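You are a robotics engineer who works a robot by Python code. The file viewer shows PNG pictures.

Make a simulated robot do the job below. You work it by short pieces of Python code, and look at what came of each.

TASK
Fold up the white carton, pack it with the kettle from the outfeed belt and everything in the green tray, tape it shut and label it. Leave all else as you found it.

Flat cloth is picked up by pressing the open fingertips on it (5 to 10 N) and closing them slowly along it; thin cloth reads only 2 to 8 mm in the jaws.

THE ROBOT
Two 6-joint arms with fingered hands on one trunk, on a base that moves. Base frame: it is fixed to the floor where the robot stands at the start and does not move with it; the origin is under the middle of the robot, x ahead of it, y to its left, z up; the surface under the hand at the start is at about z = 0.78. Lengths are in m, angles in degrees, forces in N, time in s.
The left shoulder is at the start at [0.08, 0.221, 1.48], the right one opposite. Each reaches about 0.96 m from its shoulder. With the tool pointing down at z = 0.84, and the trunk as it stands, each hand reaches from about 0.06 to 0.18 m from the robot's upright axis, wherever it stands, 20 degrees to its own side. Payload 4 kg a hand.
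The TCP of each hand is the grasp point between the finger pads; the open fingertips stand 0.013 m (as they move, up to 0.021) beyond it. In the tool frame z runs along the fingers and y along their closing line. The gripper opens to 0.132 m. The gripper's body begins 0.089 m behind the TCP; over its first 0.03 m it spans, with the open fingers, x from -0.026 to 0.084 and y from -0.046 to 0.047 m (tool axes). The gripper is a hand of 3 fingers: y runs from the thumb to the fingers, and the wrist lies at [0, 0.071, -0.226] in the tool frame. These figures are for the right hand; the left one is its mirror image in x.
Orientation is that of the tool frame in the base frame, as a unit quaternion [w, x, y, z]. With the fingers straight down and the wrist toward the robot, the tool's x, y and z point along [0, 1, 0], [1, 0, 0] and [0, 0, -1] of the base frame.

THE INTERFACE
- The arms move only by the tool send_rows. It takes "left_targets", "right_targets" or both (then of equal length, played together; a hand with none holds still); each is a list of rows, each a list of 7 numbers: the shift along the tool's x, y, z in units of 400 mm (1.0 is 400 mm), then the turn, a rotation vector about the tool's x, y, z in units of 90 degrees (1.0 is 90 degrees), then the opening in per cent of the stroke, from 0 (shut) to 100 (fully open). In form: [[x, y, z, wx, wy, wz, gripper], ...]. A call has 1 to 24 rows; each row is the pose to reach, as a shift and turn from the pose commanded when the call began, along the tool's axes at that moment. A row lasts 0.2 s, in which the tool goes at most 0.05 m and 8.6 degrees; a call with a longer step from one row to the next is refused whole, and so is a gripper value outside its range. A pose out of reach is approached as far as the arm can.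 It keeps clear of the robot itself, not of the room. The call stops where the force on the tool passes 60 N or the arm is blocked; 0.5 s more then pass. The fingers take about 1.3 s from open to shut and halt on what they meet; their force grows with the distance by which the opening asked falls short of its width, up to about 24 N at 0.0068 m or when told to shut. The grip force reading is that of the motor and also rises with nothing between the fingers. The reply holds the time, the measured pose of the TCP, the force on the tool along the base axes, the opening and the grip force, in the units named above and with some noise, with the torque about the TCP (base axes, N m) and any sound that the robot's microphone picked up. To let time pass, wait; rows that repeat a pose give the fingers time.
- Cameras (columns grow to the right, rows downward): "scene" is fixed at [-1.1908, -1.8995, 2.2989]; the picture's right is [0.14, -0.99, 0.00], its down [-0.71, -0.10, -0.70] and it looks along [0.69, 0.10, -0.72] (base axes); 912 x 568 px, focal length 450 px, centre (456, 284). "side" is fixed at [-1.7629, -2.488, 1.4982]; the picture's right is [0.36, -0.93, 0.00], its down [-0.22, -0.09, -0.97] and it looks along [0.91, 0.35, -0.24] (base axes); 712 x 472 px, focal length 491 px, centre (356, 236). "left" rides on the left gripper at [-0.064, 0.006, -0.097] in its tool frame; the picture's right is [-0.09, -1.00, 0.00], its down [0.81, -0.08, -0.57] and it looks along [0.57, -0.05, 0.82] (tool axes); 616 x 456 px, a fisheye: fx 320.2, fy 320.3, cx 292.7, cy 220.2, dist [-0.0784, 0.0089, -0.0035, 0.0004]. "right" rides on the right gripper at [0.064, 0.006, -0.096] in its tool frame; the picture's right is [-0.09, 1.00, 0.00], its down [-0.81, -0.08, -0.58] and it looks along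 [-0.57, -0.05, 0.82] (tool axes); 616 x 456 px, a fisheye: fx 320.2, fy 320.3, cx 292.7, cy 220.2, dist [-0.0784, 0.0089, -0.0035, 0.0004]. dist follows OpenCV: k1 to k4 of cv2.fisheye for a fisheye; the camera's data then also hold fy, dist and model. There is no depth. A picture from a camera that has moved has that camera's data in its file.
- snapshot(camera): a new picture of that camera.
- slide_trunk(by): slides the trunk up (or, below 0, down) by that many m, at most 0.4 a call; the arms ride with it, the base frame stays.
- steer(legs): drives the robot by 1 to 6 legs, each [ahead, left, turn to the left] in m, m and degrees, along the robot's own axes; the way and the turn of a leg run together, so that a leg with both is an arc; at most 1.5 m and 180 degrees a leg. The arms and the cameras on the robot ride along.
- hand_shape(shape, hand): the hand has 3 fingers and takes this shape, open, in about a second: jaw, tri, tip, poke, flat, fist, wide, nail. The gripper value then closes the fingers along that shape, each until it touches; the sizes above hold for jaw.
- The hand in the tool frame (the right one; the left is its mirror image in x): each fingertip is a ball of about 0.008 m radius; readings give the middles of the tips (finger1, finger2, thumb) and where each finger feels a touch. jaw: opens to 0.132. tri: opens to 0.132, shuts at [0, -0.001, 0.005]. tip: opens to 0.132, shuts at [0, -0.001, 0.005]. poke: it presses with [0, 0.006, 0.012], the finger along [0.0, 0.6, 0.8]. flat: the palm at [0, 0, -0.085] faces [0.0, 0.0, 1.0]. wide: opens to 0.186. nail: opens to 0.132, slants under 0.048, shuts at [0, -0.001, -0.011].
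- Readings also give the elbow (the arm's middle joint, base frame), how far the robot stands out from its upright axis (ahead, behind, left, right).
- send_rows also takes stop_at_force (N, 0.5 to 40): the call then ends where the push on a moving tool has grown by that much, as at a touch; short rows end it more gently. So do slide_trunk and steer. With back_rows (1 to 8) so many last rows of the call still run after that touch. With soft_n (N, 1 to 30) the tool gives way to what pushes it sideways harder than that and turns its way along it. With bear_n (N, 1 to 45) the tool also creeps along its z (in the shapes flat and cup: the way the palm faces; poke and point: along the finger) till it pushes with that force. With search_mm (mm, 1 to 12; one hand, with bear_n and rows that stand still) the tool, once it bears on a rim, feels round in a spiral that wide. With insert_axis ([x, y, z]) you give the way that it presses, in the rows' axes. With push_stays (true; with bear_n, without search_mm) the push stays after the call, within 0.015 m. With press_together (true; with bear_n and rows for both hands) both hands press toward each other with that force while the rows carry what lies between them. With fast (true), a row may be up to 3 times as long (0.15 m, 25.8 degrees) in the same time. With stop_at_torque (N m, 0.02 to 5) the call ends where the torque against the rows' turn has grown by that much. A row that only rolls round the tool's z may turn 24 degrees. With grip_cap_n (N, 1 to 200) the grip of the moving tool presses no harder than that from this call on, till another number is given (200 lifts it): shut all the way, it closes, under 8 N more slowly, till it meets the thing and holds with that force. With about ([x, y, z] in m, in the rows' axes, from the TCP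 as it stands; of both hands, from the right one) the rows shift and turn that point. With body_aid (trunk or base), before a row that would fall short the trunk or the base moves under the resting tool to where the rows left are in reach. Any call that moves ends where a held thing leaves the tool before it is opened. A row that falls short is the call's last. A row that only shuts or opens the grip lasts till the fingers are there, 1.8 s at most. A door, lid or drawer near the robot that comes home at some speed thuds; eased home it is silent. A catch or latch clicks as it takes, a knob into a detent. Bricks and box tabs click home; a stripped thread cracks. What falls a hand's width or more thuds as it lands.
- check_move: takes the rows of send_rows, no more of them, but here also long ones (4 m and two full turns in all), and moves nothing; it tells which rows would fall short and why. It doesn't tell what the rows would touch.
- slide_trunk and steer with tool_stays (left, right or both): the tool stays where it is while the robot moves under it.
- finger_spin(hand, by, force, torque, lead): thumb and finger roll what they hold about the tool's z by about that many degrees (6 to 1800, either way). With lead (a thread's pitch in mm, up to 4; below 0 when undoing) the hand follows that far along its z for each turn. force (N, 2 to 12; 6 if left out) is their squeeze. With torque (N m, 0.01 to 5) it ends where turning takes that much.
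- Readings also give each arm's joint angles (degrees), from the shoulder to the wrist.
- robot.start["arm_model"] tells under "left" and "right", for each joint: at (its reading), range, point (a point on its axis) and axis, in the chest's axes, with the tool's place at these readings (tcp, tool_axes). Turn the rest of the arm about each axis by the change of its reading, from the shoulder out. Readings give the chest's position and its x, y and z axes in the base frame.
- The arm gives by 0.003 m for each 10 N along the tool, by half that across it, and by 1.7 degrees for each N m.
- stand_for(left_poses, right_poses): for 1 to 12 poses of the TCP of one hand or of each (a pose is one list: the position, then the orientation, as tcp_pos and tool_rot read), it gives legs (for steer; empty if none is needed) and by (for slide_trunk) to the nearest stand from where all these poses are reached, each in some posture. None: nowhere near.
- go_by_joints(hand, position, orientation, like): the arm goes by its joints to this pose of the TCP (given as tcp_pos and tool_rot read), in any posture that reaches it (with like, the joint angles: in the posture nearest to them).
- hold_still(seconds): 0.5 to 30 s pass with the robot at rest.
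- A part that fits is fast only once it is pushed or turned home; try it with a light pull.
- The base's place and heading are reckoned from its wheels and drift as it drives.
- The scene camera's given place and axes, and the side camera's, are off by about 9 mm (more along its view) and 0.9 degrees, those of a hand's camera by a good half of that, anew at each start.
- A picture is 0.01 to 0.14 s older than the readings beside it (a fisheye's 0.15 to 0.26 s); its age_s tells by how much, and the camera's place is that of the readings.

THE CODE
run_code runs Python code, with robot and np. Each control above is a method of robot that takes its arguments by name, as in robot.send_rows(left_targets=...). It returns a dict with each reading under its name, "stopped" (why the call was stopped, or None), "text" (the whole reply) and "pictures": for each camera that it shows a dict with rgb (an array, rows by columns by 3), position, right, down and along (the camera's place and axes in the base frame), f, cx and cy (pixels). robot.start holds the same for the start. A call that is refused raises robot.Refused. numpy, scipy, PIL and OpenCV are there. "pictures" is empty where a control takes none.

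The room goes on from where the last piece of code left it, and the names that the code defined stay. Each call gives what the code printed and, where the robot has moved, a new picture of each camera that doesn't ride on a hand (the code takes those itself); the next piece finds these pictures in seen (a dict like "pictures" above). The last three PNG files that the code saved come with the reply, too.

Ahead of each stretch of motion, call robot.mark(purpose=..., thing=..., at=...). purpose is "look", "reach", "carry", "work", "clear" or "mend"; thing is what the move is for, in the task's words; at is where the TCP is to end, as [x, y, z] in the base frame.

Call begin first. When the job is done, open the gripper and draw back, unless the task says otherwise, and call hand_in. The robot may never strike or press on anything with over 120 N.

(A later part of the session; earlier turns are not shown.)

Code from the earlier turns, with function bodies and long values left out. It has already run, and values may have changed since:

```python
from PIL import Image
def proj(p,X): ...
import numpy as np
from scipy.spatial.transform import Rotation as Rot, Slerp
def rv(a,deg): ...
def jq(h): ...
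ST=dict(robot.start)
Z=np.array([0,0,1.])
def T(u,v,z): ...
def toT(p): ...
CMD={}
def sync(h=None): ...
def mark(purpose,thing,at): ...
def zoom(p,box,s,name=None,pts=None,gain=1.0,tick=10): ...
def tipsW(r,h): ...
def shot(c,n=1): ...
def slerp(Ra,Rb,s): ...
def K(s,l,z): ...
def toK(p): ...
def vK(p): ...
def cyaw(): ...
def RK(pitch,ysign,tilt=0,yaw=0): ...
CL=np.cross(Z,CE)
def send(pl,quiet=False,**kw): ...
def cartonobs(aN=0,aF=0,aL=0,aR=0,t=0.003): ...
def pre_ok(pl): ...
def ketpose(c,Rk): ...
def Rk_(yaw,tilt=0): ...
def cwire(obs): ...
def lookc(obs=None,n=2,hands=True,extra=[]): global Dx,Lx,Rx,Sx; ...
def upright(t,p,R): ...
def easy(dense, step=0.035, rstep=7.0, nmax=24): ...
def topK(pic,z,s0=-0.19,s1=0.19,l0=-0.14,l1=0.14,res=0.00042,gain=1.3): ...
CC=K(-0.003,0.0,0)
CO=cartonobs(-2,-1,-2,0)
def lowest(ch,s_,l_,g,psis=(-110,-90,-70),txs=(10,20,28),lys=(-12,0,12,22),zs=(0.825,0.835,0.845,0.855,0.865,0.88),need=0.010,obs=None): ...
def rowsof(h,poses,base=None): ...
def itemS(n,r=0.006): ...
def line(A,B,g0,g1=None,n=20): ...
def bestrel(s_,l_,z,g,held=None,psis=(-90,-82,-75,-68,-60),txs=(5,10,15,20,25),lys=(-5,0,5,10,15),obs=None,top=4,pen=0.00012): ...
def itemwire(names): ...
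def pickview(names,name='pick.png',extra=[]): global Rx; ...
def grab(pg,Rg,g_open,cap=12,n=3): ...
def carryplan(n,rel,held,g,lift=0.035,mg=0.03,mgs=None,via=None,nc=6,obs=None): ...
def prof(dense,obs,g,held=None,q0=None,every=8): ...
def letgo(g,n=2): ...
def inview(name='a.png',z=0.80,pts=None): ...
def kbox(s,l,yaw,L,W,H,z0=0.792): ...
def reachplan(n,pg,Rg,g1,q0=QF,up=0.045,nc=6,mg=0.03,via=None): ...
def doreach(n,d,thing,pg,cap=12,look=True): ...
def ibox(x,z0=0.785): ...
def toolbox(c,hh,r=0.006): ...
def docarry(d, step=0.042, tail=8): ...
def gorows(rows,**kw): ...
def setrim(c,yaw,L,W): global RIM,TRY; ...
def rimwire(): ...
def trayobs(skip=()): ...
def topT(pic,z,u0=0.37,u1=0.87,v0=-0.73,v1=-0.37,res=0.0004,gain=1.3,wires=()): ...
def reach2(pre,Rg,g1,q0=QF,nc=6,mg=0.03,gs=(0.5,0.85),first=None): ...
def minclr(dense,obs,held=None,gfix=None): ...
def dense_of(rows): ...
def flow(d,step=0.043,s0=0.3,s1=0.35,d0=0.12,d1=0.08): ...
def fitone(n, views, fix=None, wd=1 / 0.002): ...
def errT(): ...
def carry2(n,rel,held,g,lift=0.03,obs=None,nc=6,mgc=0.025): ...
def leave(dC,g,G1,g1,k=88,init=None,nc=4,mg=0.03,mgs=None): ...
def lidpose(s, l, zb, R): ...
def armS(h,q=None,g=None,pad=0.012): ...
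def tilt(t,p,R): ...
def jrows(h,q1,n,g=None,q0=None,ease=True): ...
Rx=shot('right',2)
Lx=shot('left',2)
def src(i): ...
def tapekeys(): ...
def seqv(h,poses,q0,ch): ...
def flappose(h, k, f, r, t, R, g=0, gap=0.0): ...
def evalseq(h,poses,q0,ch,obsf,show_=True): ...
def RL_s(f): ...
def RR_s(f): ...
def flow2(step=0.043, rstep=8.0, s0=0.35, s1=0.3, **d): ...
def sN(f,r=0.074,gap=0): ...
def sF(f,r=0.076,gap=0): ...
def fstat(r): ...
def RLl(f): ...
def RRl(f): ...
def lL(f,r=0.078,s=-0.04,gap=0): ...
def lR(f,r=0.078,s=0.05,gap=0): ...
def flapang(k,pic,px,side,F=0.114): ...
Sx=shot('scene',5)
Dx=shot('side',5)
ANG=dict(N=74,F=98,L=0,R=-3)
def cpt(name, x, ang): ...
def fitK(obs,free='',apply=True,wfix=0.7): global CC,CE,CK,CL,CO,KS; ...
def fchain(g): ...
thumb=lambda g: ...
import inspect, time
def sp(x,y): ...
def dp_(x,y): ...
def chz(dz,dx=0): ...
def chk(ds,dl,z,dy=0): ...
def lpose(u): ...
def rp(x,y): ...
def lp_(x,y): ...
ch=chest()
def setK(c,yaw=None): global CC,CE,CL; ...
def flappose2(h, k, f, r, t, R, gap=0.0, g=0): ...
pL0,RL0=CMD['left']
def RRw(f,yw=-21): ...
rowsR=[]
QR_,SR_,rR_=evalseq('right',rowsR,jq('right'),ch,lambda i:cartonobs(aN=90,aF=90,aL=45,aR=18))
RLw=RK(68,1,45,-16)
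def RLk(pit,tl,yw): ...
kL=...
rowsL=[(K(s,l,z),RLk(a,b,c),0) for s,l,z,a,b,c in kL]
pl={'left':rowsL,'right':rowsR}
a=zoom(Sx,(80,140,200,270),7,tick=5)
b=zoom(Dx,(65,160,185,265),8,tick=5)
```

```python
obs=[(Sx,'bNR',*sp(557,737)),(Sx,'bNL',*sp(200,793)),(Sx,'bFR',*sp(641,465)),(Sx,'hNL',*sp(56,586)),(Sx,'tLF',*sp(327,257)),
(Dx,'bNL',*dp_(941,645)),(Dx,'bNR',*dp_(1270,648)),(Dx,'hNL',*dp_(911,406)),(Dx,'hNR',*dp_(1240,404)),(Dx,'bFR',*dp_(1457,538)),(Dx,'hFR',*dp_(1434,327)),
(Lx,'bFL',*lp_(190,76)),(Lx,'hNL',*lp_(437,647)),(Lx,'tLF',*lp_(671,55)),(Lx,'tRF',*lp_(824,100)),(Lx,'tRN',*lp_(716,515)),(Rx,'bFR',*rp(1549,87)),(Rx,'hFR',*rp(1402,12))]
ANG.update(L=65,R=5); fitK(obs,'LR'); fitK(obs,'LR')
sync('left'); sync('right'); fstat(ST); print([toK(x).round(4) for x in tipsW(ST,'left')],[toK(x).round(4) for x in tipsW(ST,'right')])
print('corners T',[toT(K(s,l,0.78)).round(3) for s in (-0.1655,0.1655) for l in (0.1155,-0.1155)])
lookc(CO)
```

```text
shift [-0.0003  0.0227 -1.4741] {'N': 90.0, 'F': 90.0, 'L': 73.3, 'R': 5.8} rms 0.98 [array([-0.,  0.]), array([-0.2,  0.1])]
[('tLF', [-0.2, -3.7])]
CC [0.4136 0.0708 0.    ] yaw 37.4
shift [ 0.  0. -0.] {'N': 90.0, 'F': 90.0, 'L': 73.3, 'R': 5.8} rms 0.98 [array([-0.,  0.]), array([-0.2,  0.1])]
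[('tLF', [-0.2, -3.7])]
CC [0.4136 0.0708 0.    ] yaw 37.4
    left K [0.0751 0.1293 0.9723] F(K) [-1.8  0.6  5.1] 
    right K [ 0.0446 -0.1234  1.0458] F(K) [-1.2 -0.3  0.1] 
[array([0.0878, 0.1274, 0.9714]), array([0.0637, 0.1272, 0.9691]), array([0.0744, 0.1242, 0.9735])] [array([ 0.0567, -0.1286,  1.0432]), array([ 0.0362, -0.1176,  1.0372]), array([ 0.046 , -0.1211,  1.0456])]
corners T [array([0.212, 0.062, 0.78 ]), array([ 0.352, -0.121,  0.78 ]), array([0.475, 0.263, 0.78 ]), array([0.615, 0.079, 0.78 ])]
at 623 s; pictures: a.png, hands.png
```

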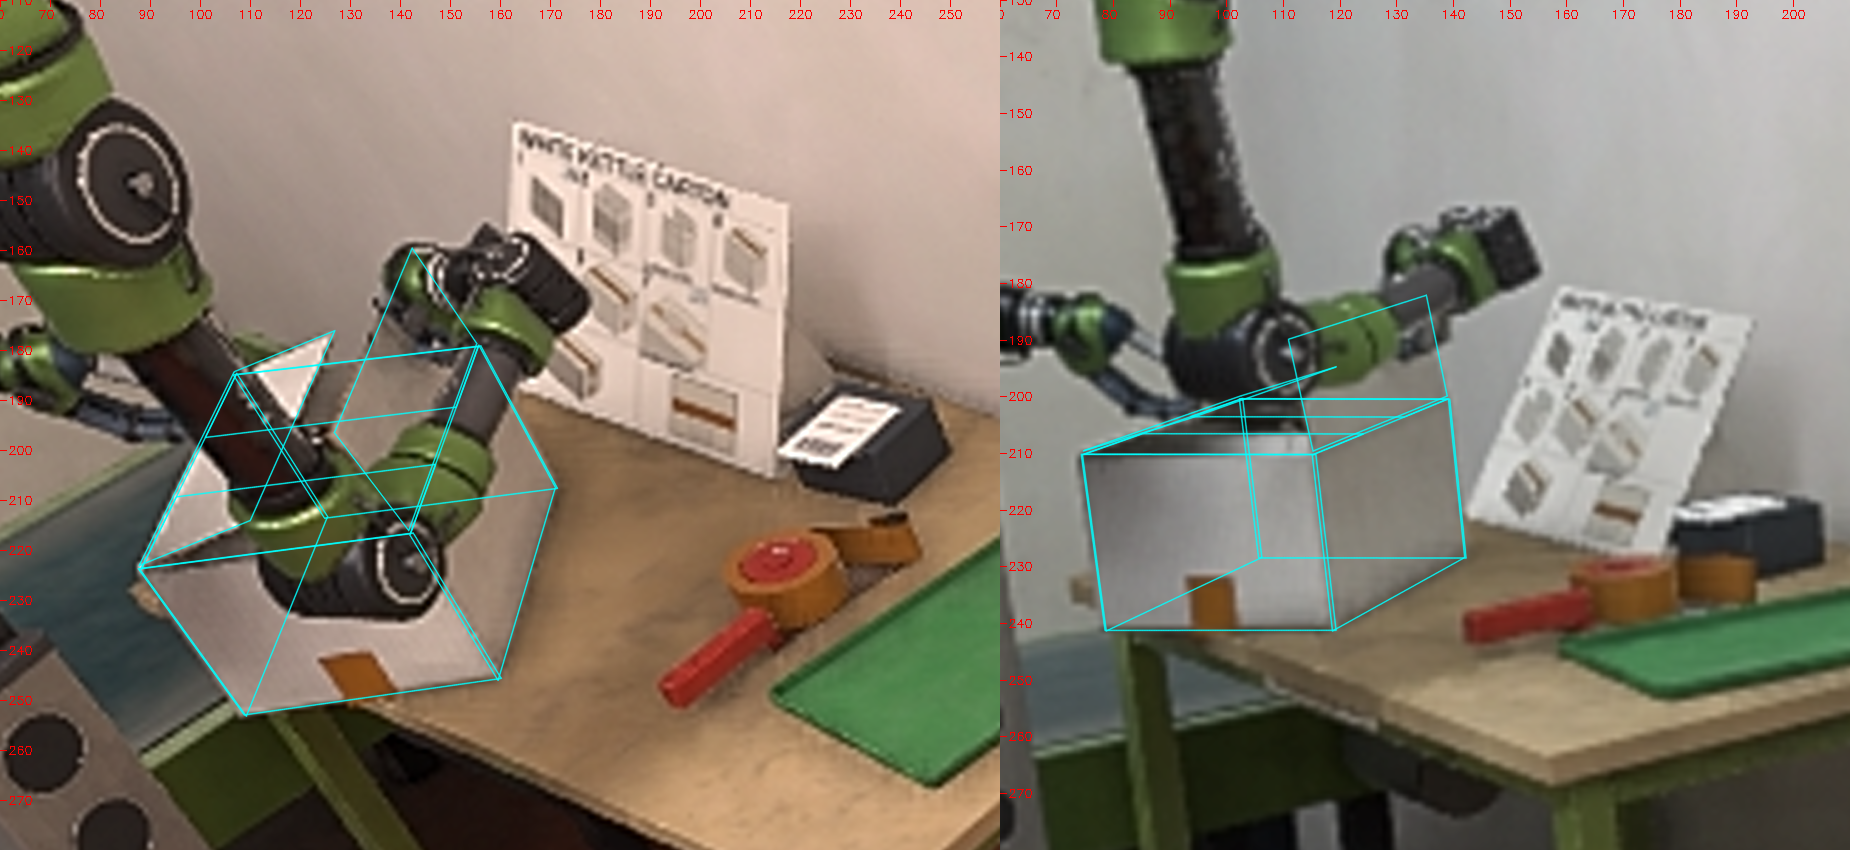

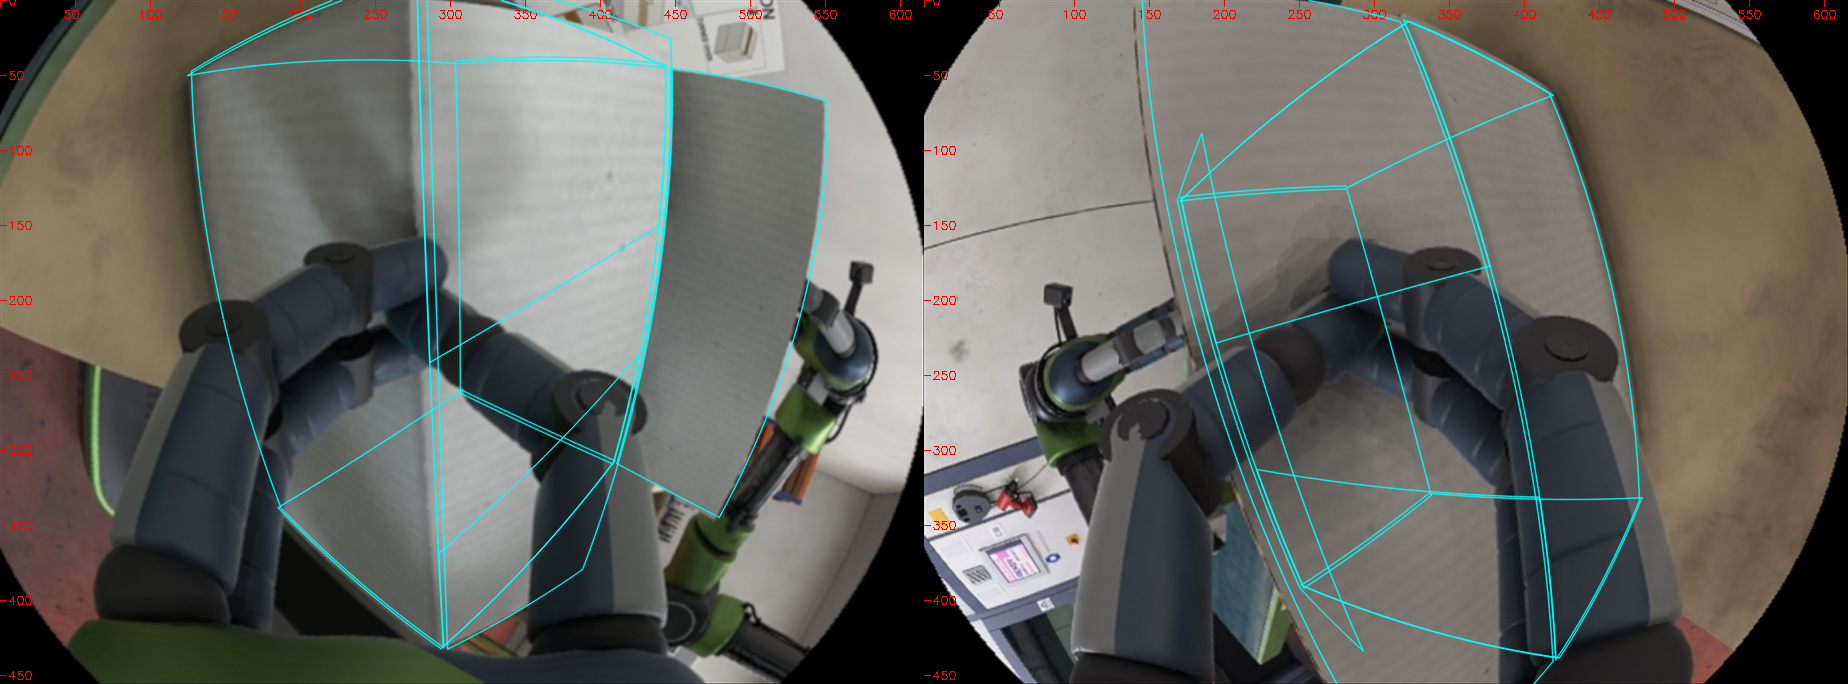

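```python
pL0,RL0=CMD['left']; RLw=RK(76,1,45,-9.5); print(np.degrees(Rot.from_matrix(RL0.T@RLw).as_rotvec()).round(1))
kL=[(0.075,0.136,0.975),(0.075,0.142,0.968),(0.075,0.143,0.954),(0.075,0.140,0.942),(0.075,0.133,0.938)]
rowsL=[(K(*k),slerp(RL0,RLw,f),0) for k,f in zip(kL,(0.1,0.3,0.6,0.9,1))]
QL_,SL_,rL_=evalseq('left',rowsL,jq('left'),ch,lambda i:dict(CO))
pl={'left':rowsL}
if pre_ok(pl):
    mark('mend','white carton: back it on its left wall',rowsL[-1][0])
    r=send(pl,quiet=True,stop_at_force=4); fstat(r); print(r.get('heard'),r.get('right_touch'),r.get('left_touch'))
    time.sleep(0.3); lookc(CO)
```

```text
[-1.9  0.6 -0.2]
   [0.075 0.136 0.975] [  48.   -7.   98.   88. -110.   80.] e0.000 jm4 el0.040 {'cL': (0.009, 0), 'fF': (0.009, 0), 'fL': (0.006, 0)}
   [0.075 0.142 0.968] [  49.   -7.   97.   87. -111.   79.] e0.000 jm3 el0.041 {'cL': (0.009, 0), 'fF': (0.011, 0), 'fL': (0.009, 0)}
   [0.075 0.143 0.954] [  49.   -7.   95.   86. -111.   77.] e0.000 jm3 el0.043 {'cL': (0.008, 0), 'fF': (0.011, 0), 'fL': (0.013, 0)}
   [0.075 0.14  0.942] [  49.   -7.   93.   85. -110.   75.] e0.000 jm4 el0.043 {'cL': (0.005, 0), 'fF': (0.011, 1), 'fL': (0.013, 2)}
   [0.075 0.133 0.938] [  47.   -7.   93.   84. -109.   75.] e0.000 jm5 el0.041 {'cL': (-0.002, 0), 'fF': (0.006, 2), 'fL': (0.005, 3)}
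    left K [0.0762 0.1318 0.939 ] F(K) [ 0.1  0.4 -1.2] 
    right K [ 0.0449 -0.1232  1.0456] F(K) [ 0.6 -0.1  0.3] 
None None None
at 633 s; pictures: scene, side, a.png, hands.png
```

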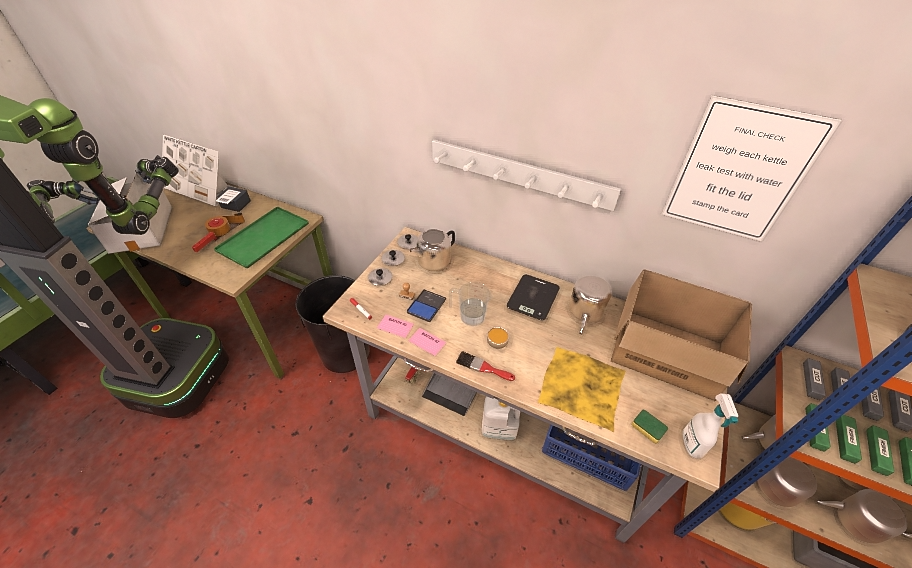

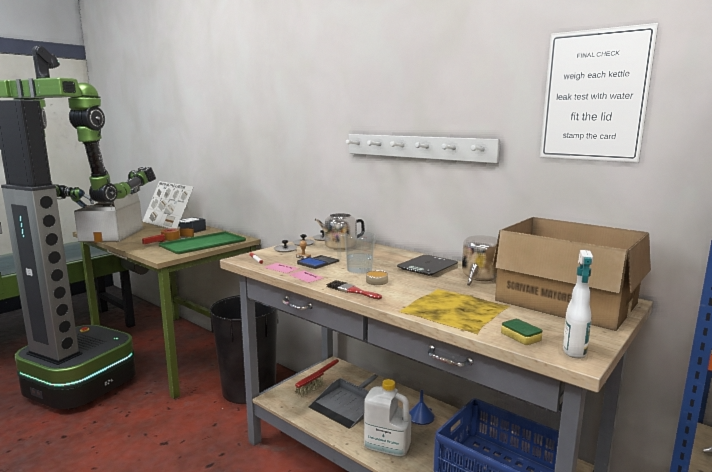

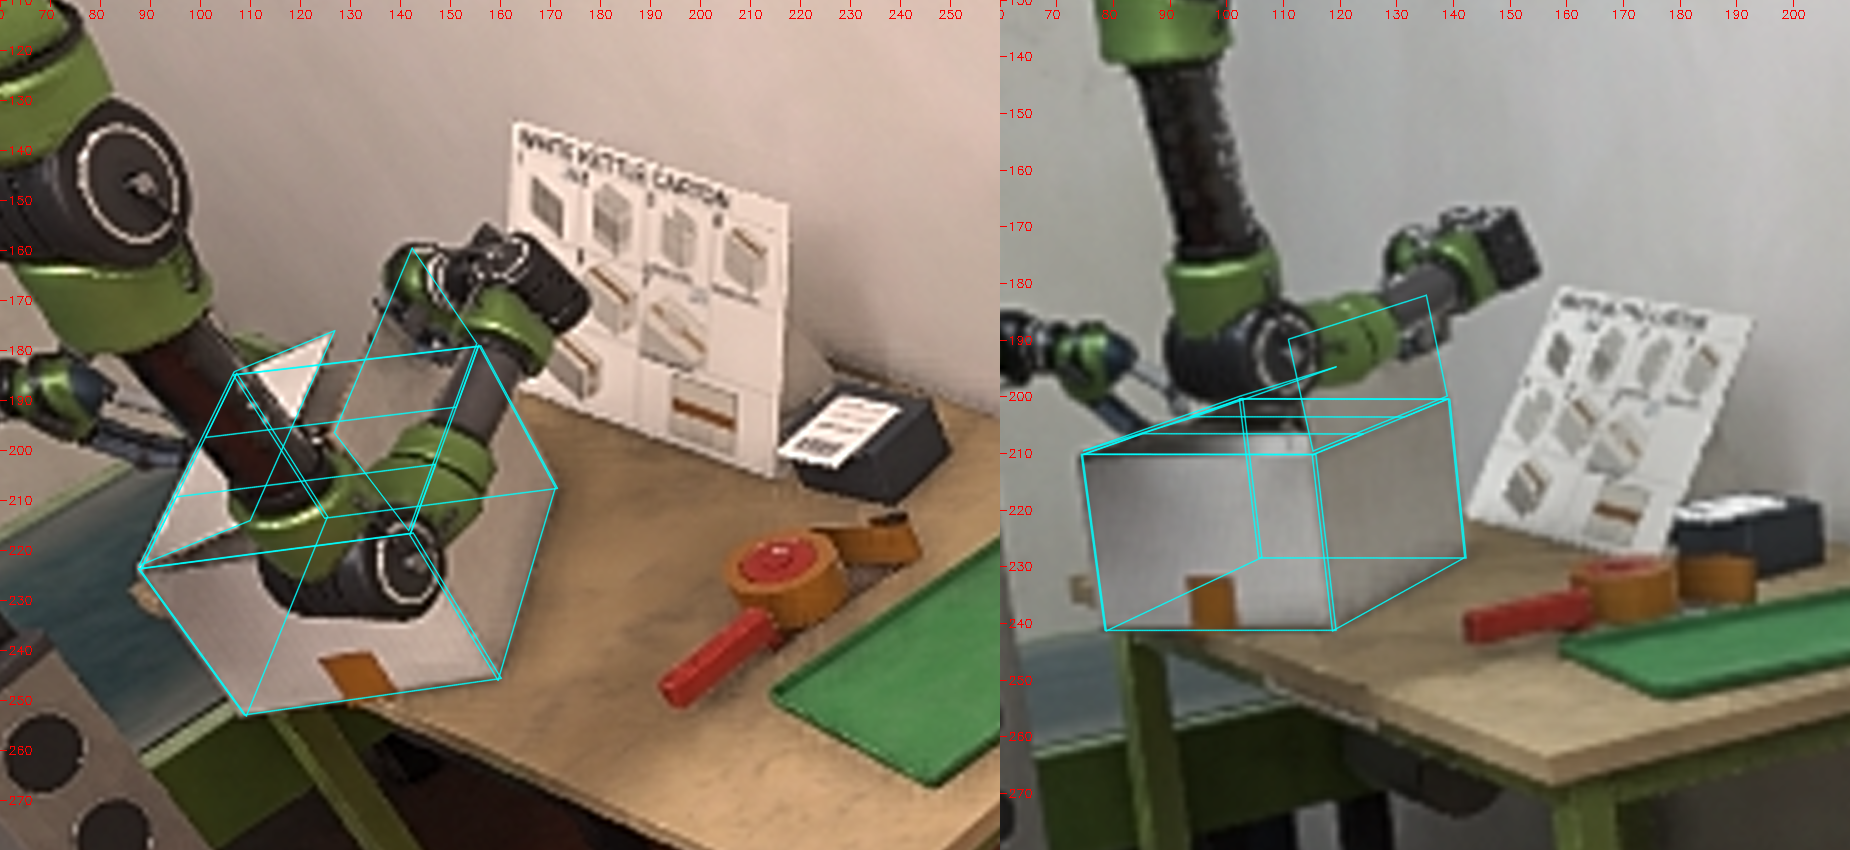

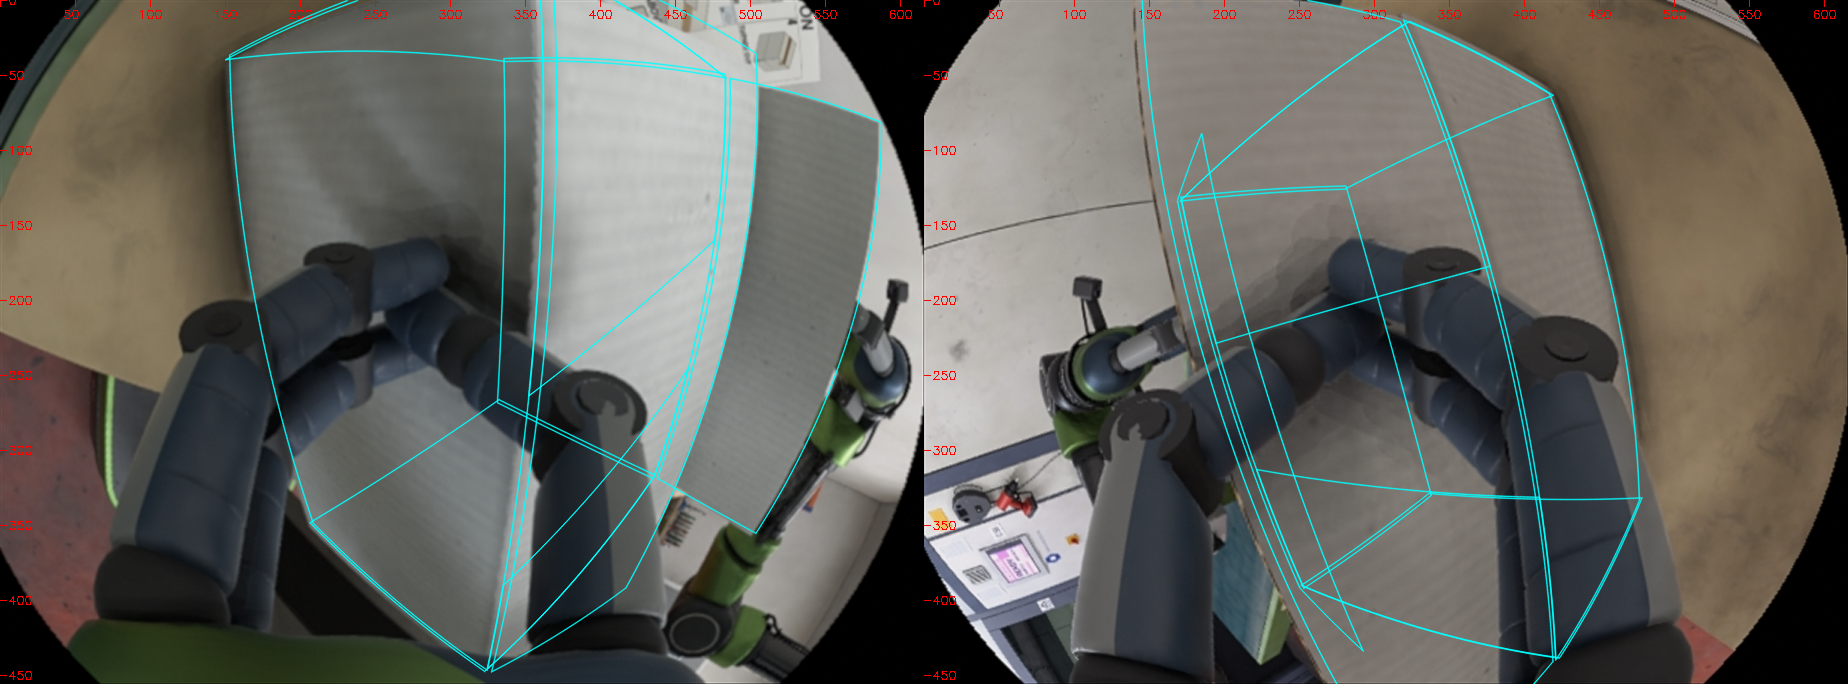

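```python
sync('right')
fr_=(7,12,19,27,36,45,54,63,72,80,86,90)
def rr_(f): return np.interp(f,(0,40,90),(0.082,0.080,0.070))
rowsR=[flappose2('right','R',f,rr_(f),0.047+0.008*min(1,f/30),RRw(f,-14.5)) for f in fr_]
print(toK(CMD['right'][0]).round(4))
QR_,SR_,rR_=evalseq('right',rowsR,jq('right'),ch,lambda i:dict(cartonobs(aN=90,aF=90,aL=73,aR=fr_[i]),L=armS('left',pad=0)))
pl={'right':rowsR}
if pre_ok(pl):
    mark('work','right long top flap of the white carton',rowsR[-1][0])
    r=send({'right':rowsR[:6]},quiet=True); fstat(r); print(r.get('heard'),r.get('right_touch'),r.get('left_touch'))
    if abs(vK(np.array(r['left_force']))[1])<15 and not r['bad']:
        Lm=shot('left',1); px=proj(Lm,cpt('tRF',[0,0,0],dict(ANG,R=45))); 
    time.sleep(0.3); lookc(cartonobs(aN=90,aF=90,aL=73,aR=45))
```

```text
[ 0.0449 -0.1232  1.0456]
   [ 0.049 -0.122  1.05 ] [ -9.   2. 102. -99.  79. -90.] e0.000 jm36 el0.098 {'fR': (-0.001, 0)}
   [ 0.05  -0.115  1.05 ] [-10.   2. 103. -99.  78. -90.] e0.000 jm37 el0.096 {'fR': (-0.002, 0)}
   [ 0.052 -0.104  1.049] [ -12.    2.  103. -100.   76.  -90.] e0.000 jm38 el0.095 {'fR': (-0.001, 0)}
   [ 0.054 -0.093  1.046] [ -14.    2.  103. -101.   74.  -89.] e0.000 jm40 el0.094 {'fR': (-0.001, 14)}
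   [ 0.055 -0.082  1.042] [ -16.    2.  103. -104.   73.  -88.] e0.000 jm39 el0.093 {'fR': (-0.001, 14)}
   [ 0.055 -0.072  1.036] [ -18.    1.  104. -107.   72.  -88.] e0.000 jm39 el0.091 {'fR': (-0.002, 14)}
   [ 0.055 -0.064  1.028] [ -20.    1.  104. -111.   71.  -86.] e0.000 jm38 el0.090 {'fR': (-0.002, 14)}
   [ 0.055 -0.057  1.019] [ -22.    1.  104. -115.   70.  -85.] e0.000 jm38 el0.090 {'fR': (-0.002, 14)}
   [ 0.055 -0.051  1.009] [ -24.    2.  104. -119.   69.  -84.] e0.000 jm39 el0.091 {'fR': (-0.002, 14)}
   [ 0.055 -0.047  1.   ] [ -26.    2.  103. -123.   68.  -83.] e0.000 jm39 el0.091 {'fF': (0.014, 14), 'fR': (-0.001, 14)}
   [ 0.055 -0.045  0.993] [ -27.    2.  103. -124.   68.  -83.] e0.000 jm40 el0.091 {'fF': (0.008, 14), 'fR': (-0.002, 14)}
   [ 0.055 -0.045  0.988] [ -27.    2.  102. -124.   67.  -84.] e0.000 jm40 el0.091 {'fF': (0.003, 14), 'fR': (-0.002, 14)}
    left K [0.0763 0.1332 0.9386] F(K) [0.4 2.6 0.8] 
    right K [ 0.054  -0.0765  1.0396] F(K) [-0.4 -7.6  2. ] [None, [-0.0127, 0.004, 0.0113], None]
None [None, [-0.0127, 0.004, 0.0113], None] None
at 644 s; pictures: scene, side, a.png, hands.png
```

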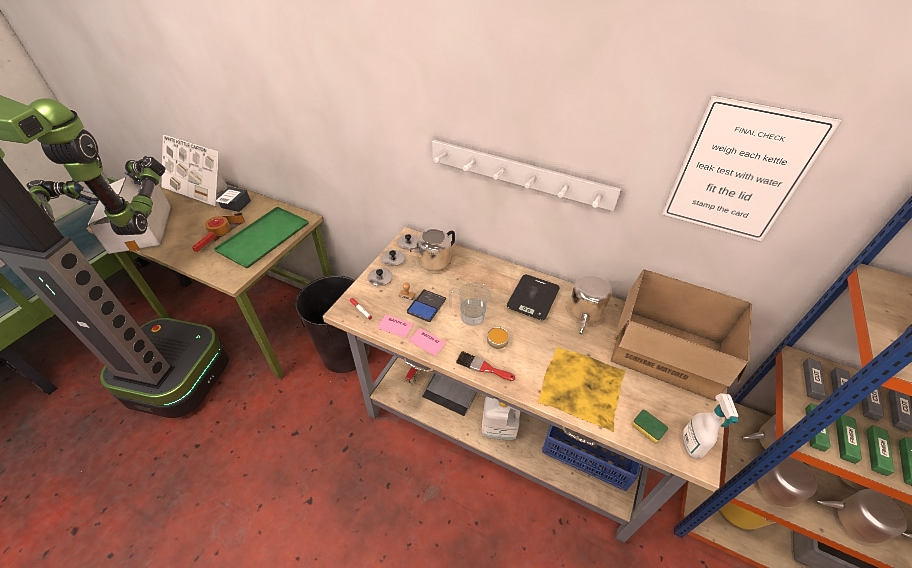

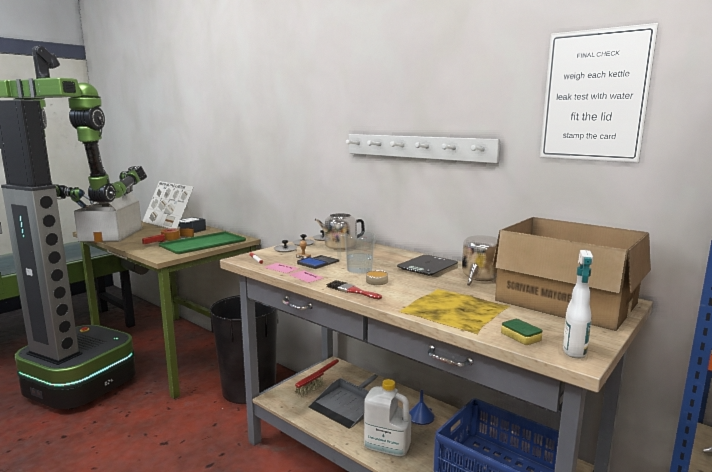

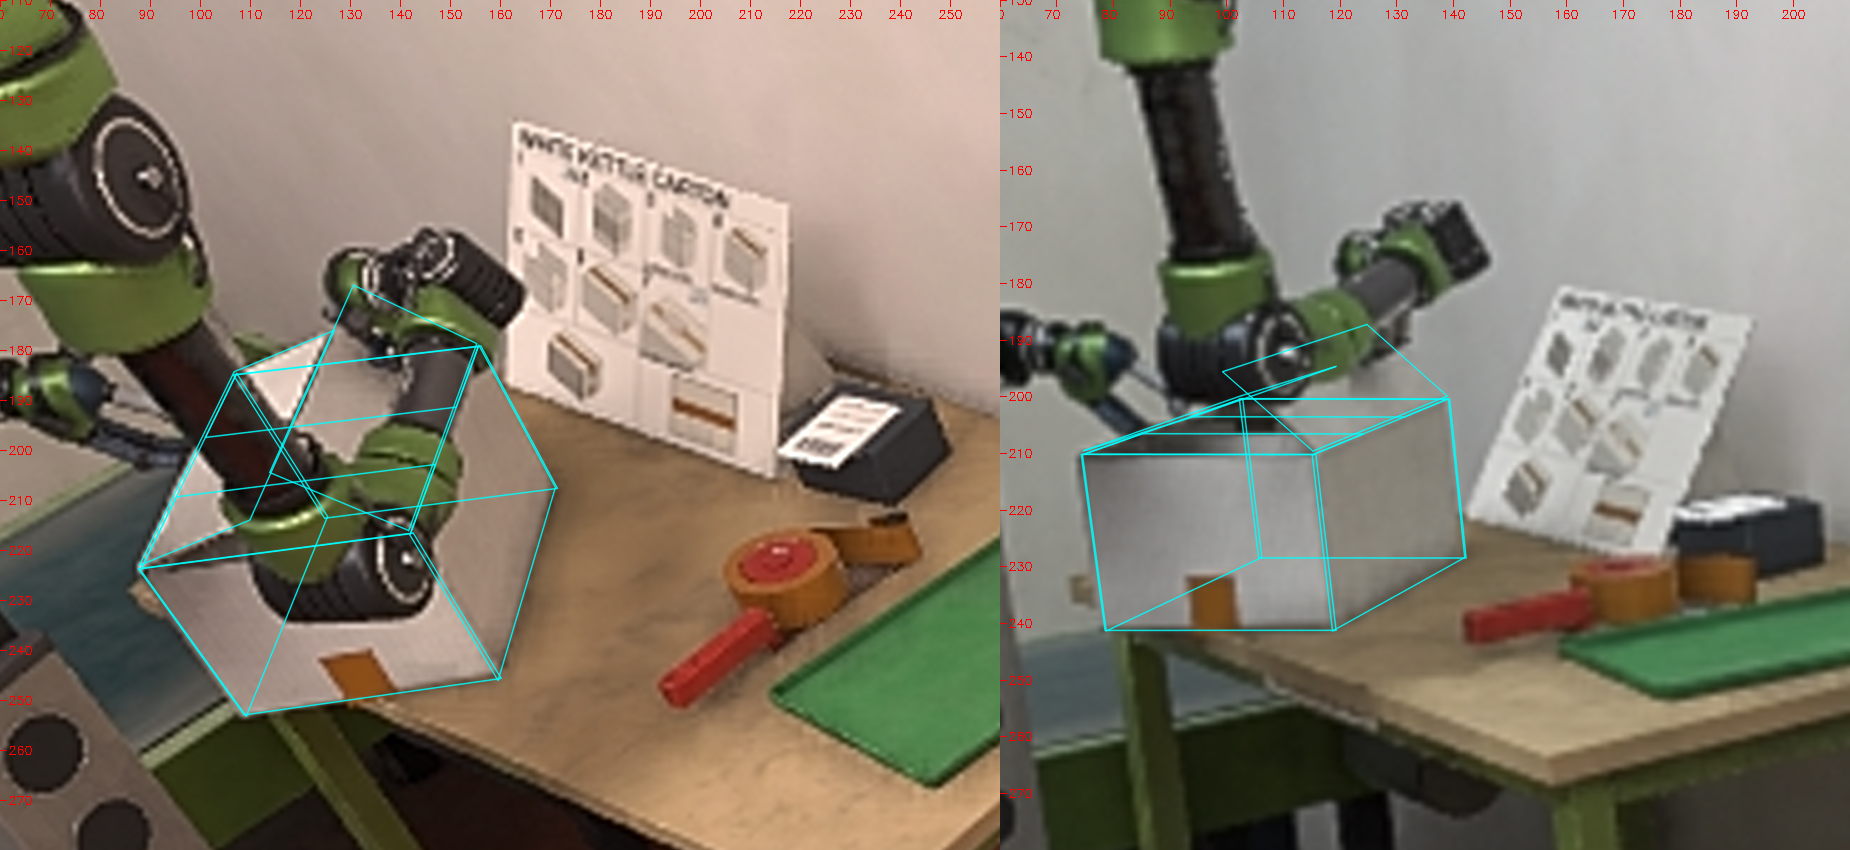

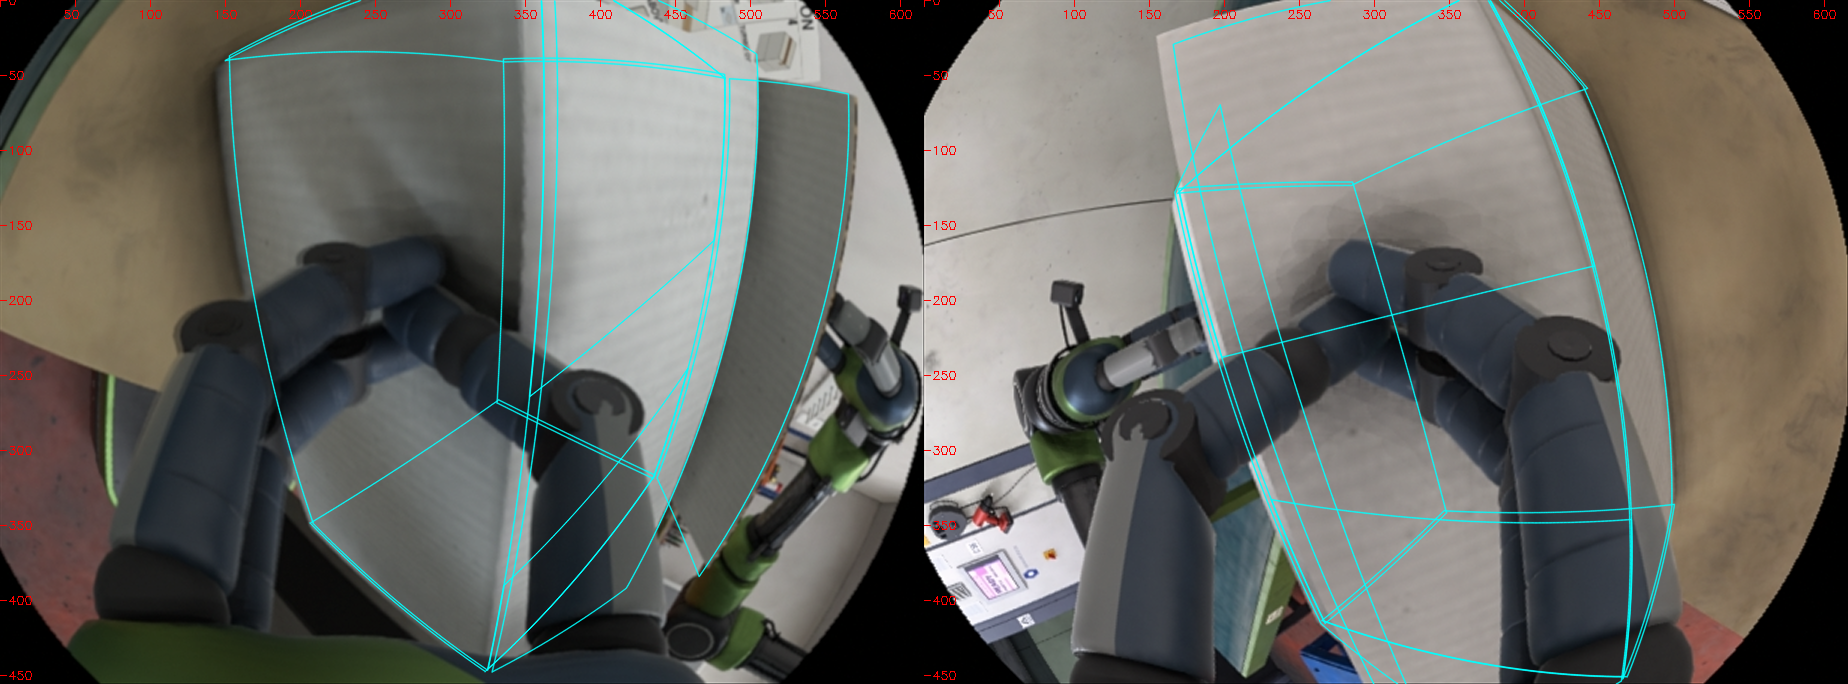

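```python
r=send({'right':rowsR[6:]},quiet=True); fstat(r); print(r.get('heard'),r.get('right_touch'),r.get('left_touch'))
def twist(c0,y0,c1,y1,f):
    # carton pose a share f of the way, turning about the fixed centre of the motion
    a=np.radians(y1-y0); Rm=rv(Z,y1-y0)[:2,:2]; ctr=np.linalg.solve(np.eye(2)-Rm,c1[:2]-Rm@c0[:2]); c=ctr+rv(Z,(y1-y0)*f)[:2,:2]@(c0[:2]-ctr)
    return np.r_[c,0],y0+(y1-y0)*f
def ride(p,c0,y0,c,y): q=c+rv(Z,y-y0)@((p-c0)*[1,1,0]); q[2]=p[2]; return q
c0,y0=CC+CL*0.003,cyaw(); c1,y1=T(0.458,-0.02,0)*[1,1,0],17.3
pL0,RL0=CMD['left']; pR0,RR0=CMD['right']
F_=(0.03,0.09,0.17,0.26,0.35,0.44,0.51,0.55)
rowsL=[(ride(pL0,c0,y0,*twist(c0,y0,c1,y1,f)),rv(Z,(y1-y0)*f*0.45)@RL0,0) for f in F_]
rowsR=[(ride(pR0,c0,y0,*twist(c0,y0,c1,y1,f)),rv(Z,(y1-y0)*f*0.28)@RR0,0) for f in F_]
QL_,SL_,rL_=evalseq('left',rowsL,jq('left'),ch,lambda i:{},show_=False); QR_,SR_,rR_=evalseq('right',rowsR,jq('right'),ch,lambda i:{},show_=False); print(QL_[-1].round(),QR_[-1].round())
pl={'left':rowsL,'right':rowsR}
if not r['bad'] and vK(np.array(r['right_force']))[2]<15 and pre_ok(pl):
    mark('mend','white carton: push it straight again',rowsL[-1][0])
    r=send(pl,quiet=True); fstat(r); print(r.get('heard'),r.get('right_touch'),r.get('left_touch'))
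    setK(*twist(c0,y0,c1,y1,0.55)); ANG.update(L=73,R=86); CO=cartonobs(90,90,73,86)
time.sleep(0.3); lookc(CO)
a=zoom(Sx,(80,140,200,270),7,tick=5); b=zoom(Dx,(65,160,185,265),8,tick=5)
Image.fromarray(np.hstack([a[:840],b[:840]])).save('b.png')
```

```text
left K [0.0761 0.133  0.9383] F(K) [-0.1  0.2  0.1] 
    right K [ 0.0557 -0.0455  0.9907] F(K) [-2.9 -1.5  5.3] 
None None None
[  34.   -4.   90.   85. -101.   75.] [ -18.   -1.  105. -121.   73.  -87.]
    left K [0.0935 0.0594 0.938 ] F(K) [2.4 3.3 0.4] 
    right K [ 0.0396 -0.1095  0.99  ] F(K) [0.8 0.8 3.2] 
None None None
at 656 s; pictures: scene, side, a.png, hands.png, b.png
```

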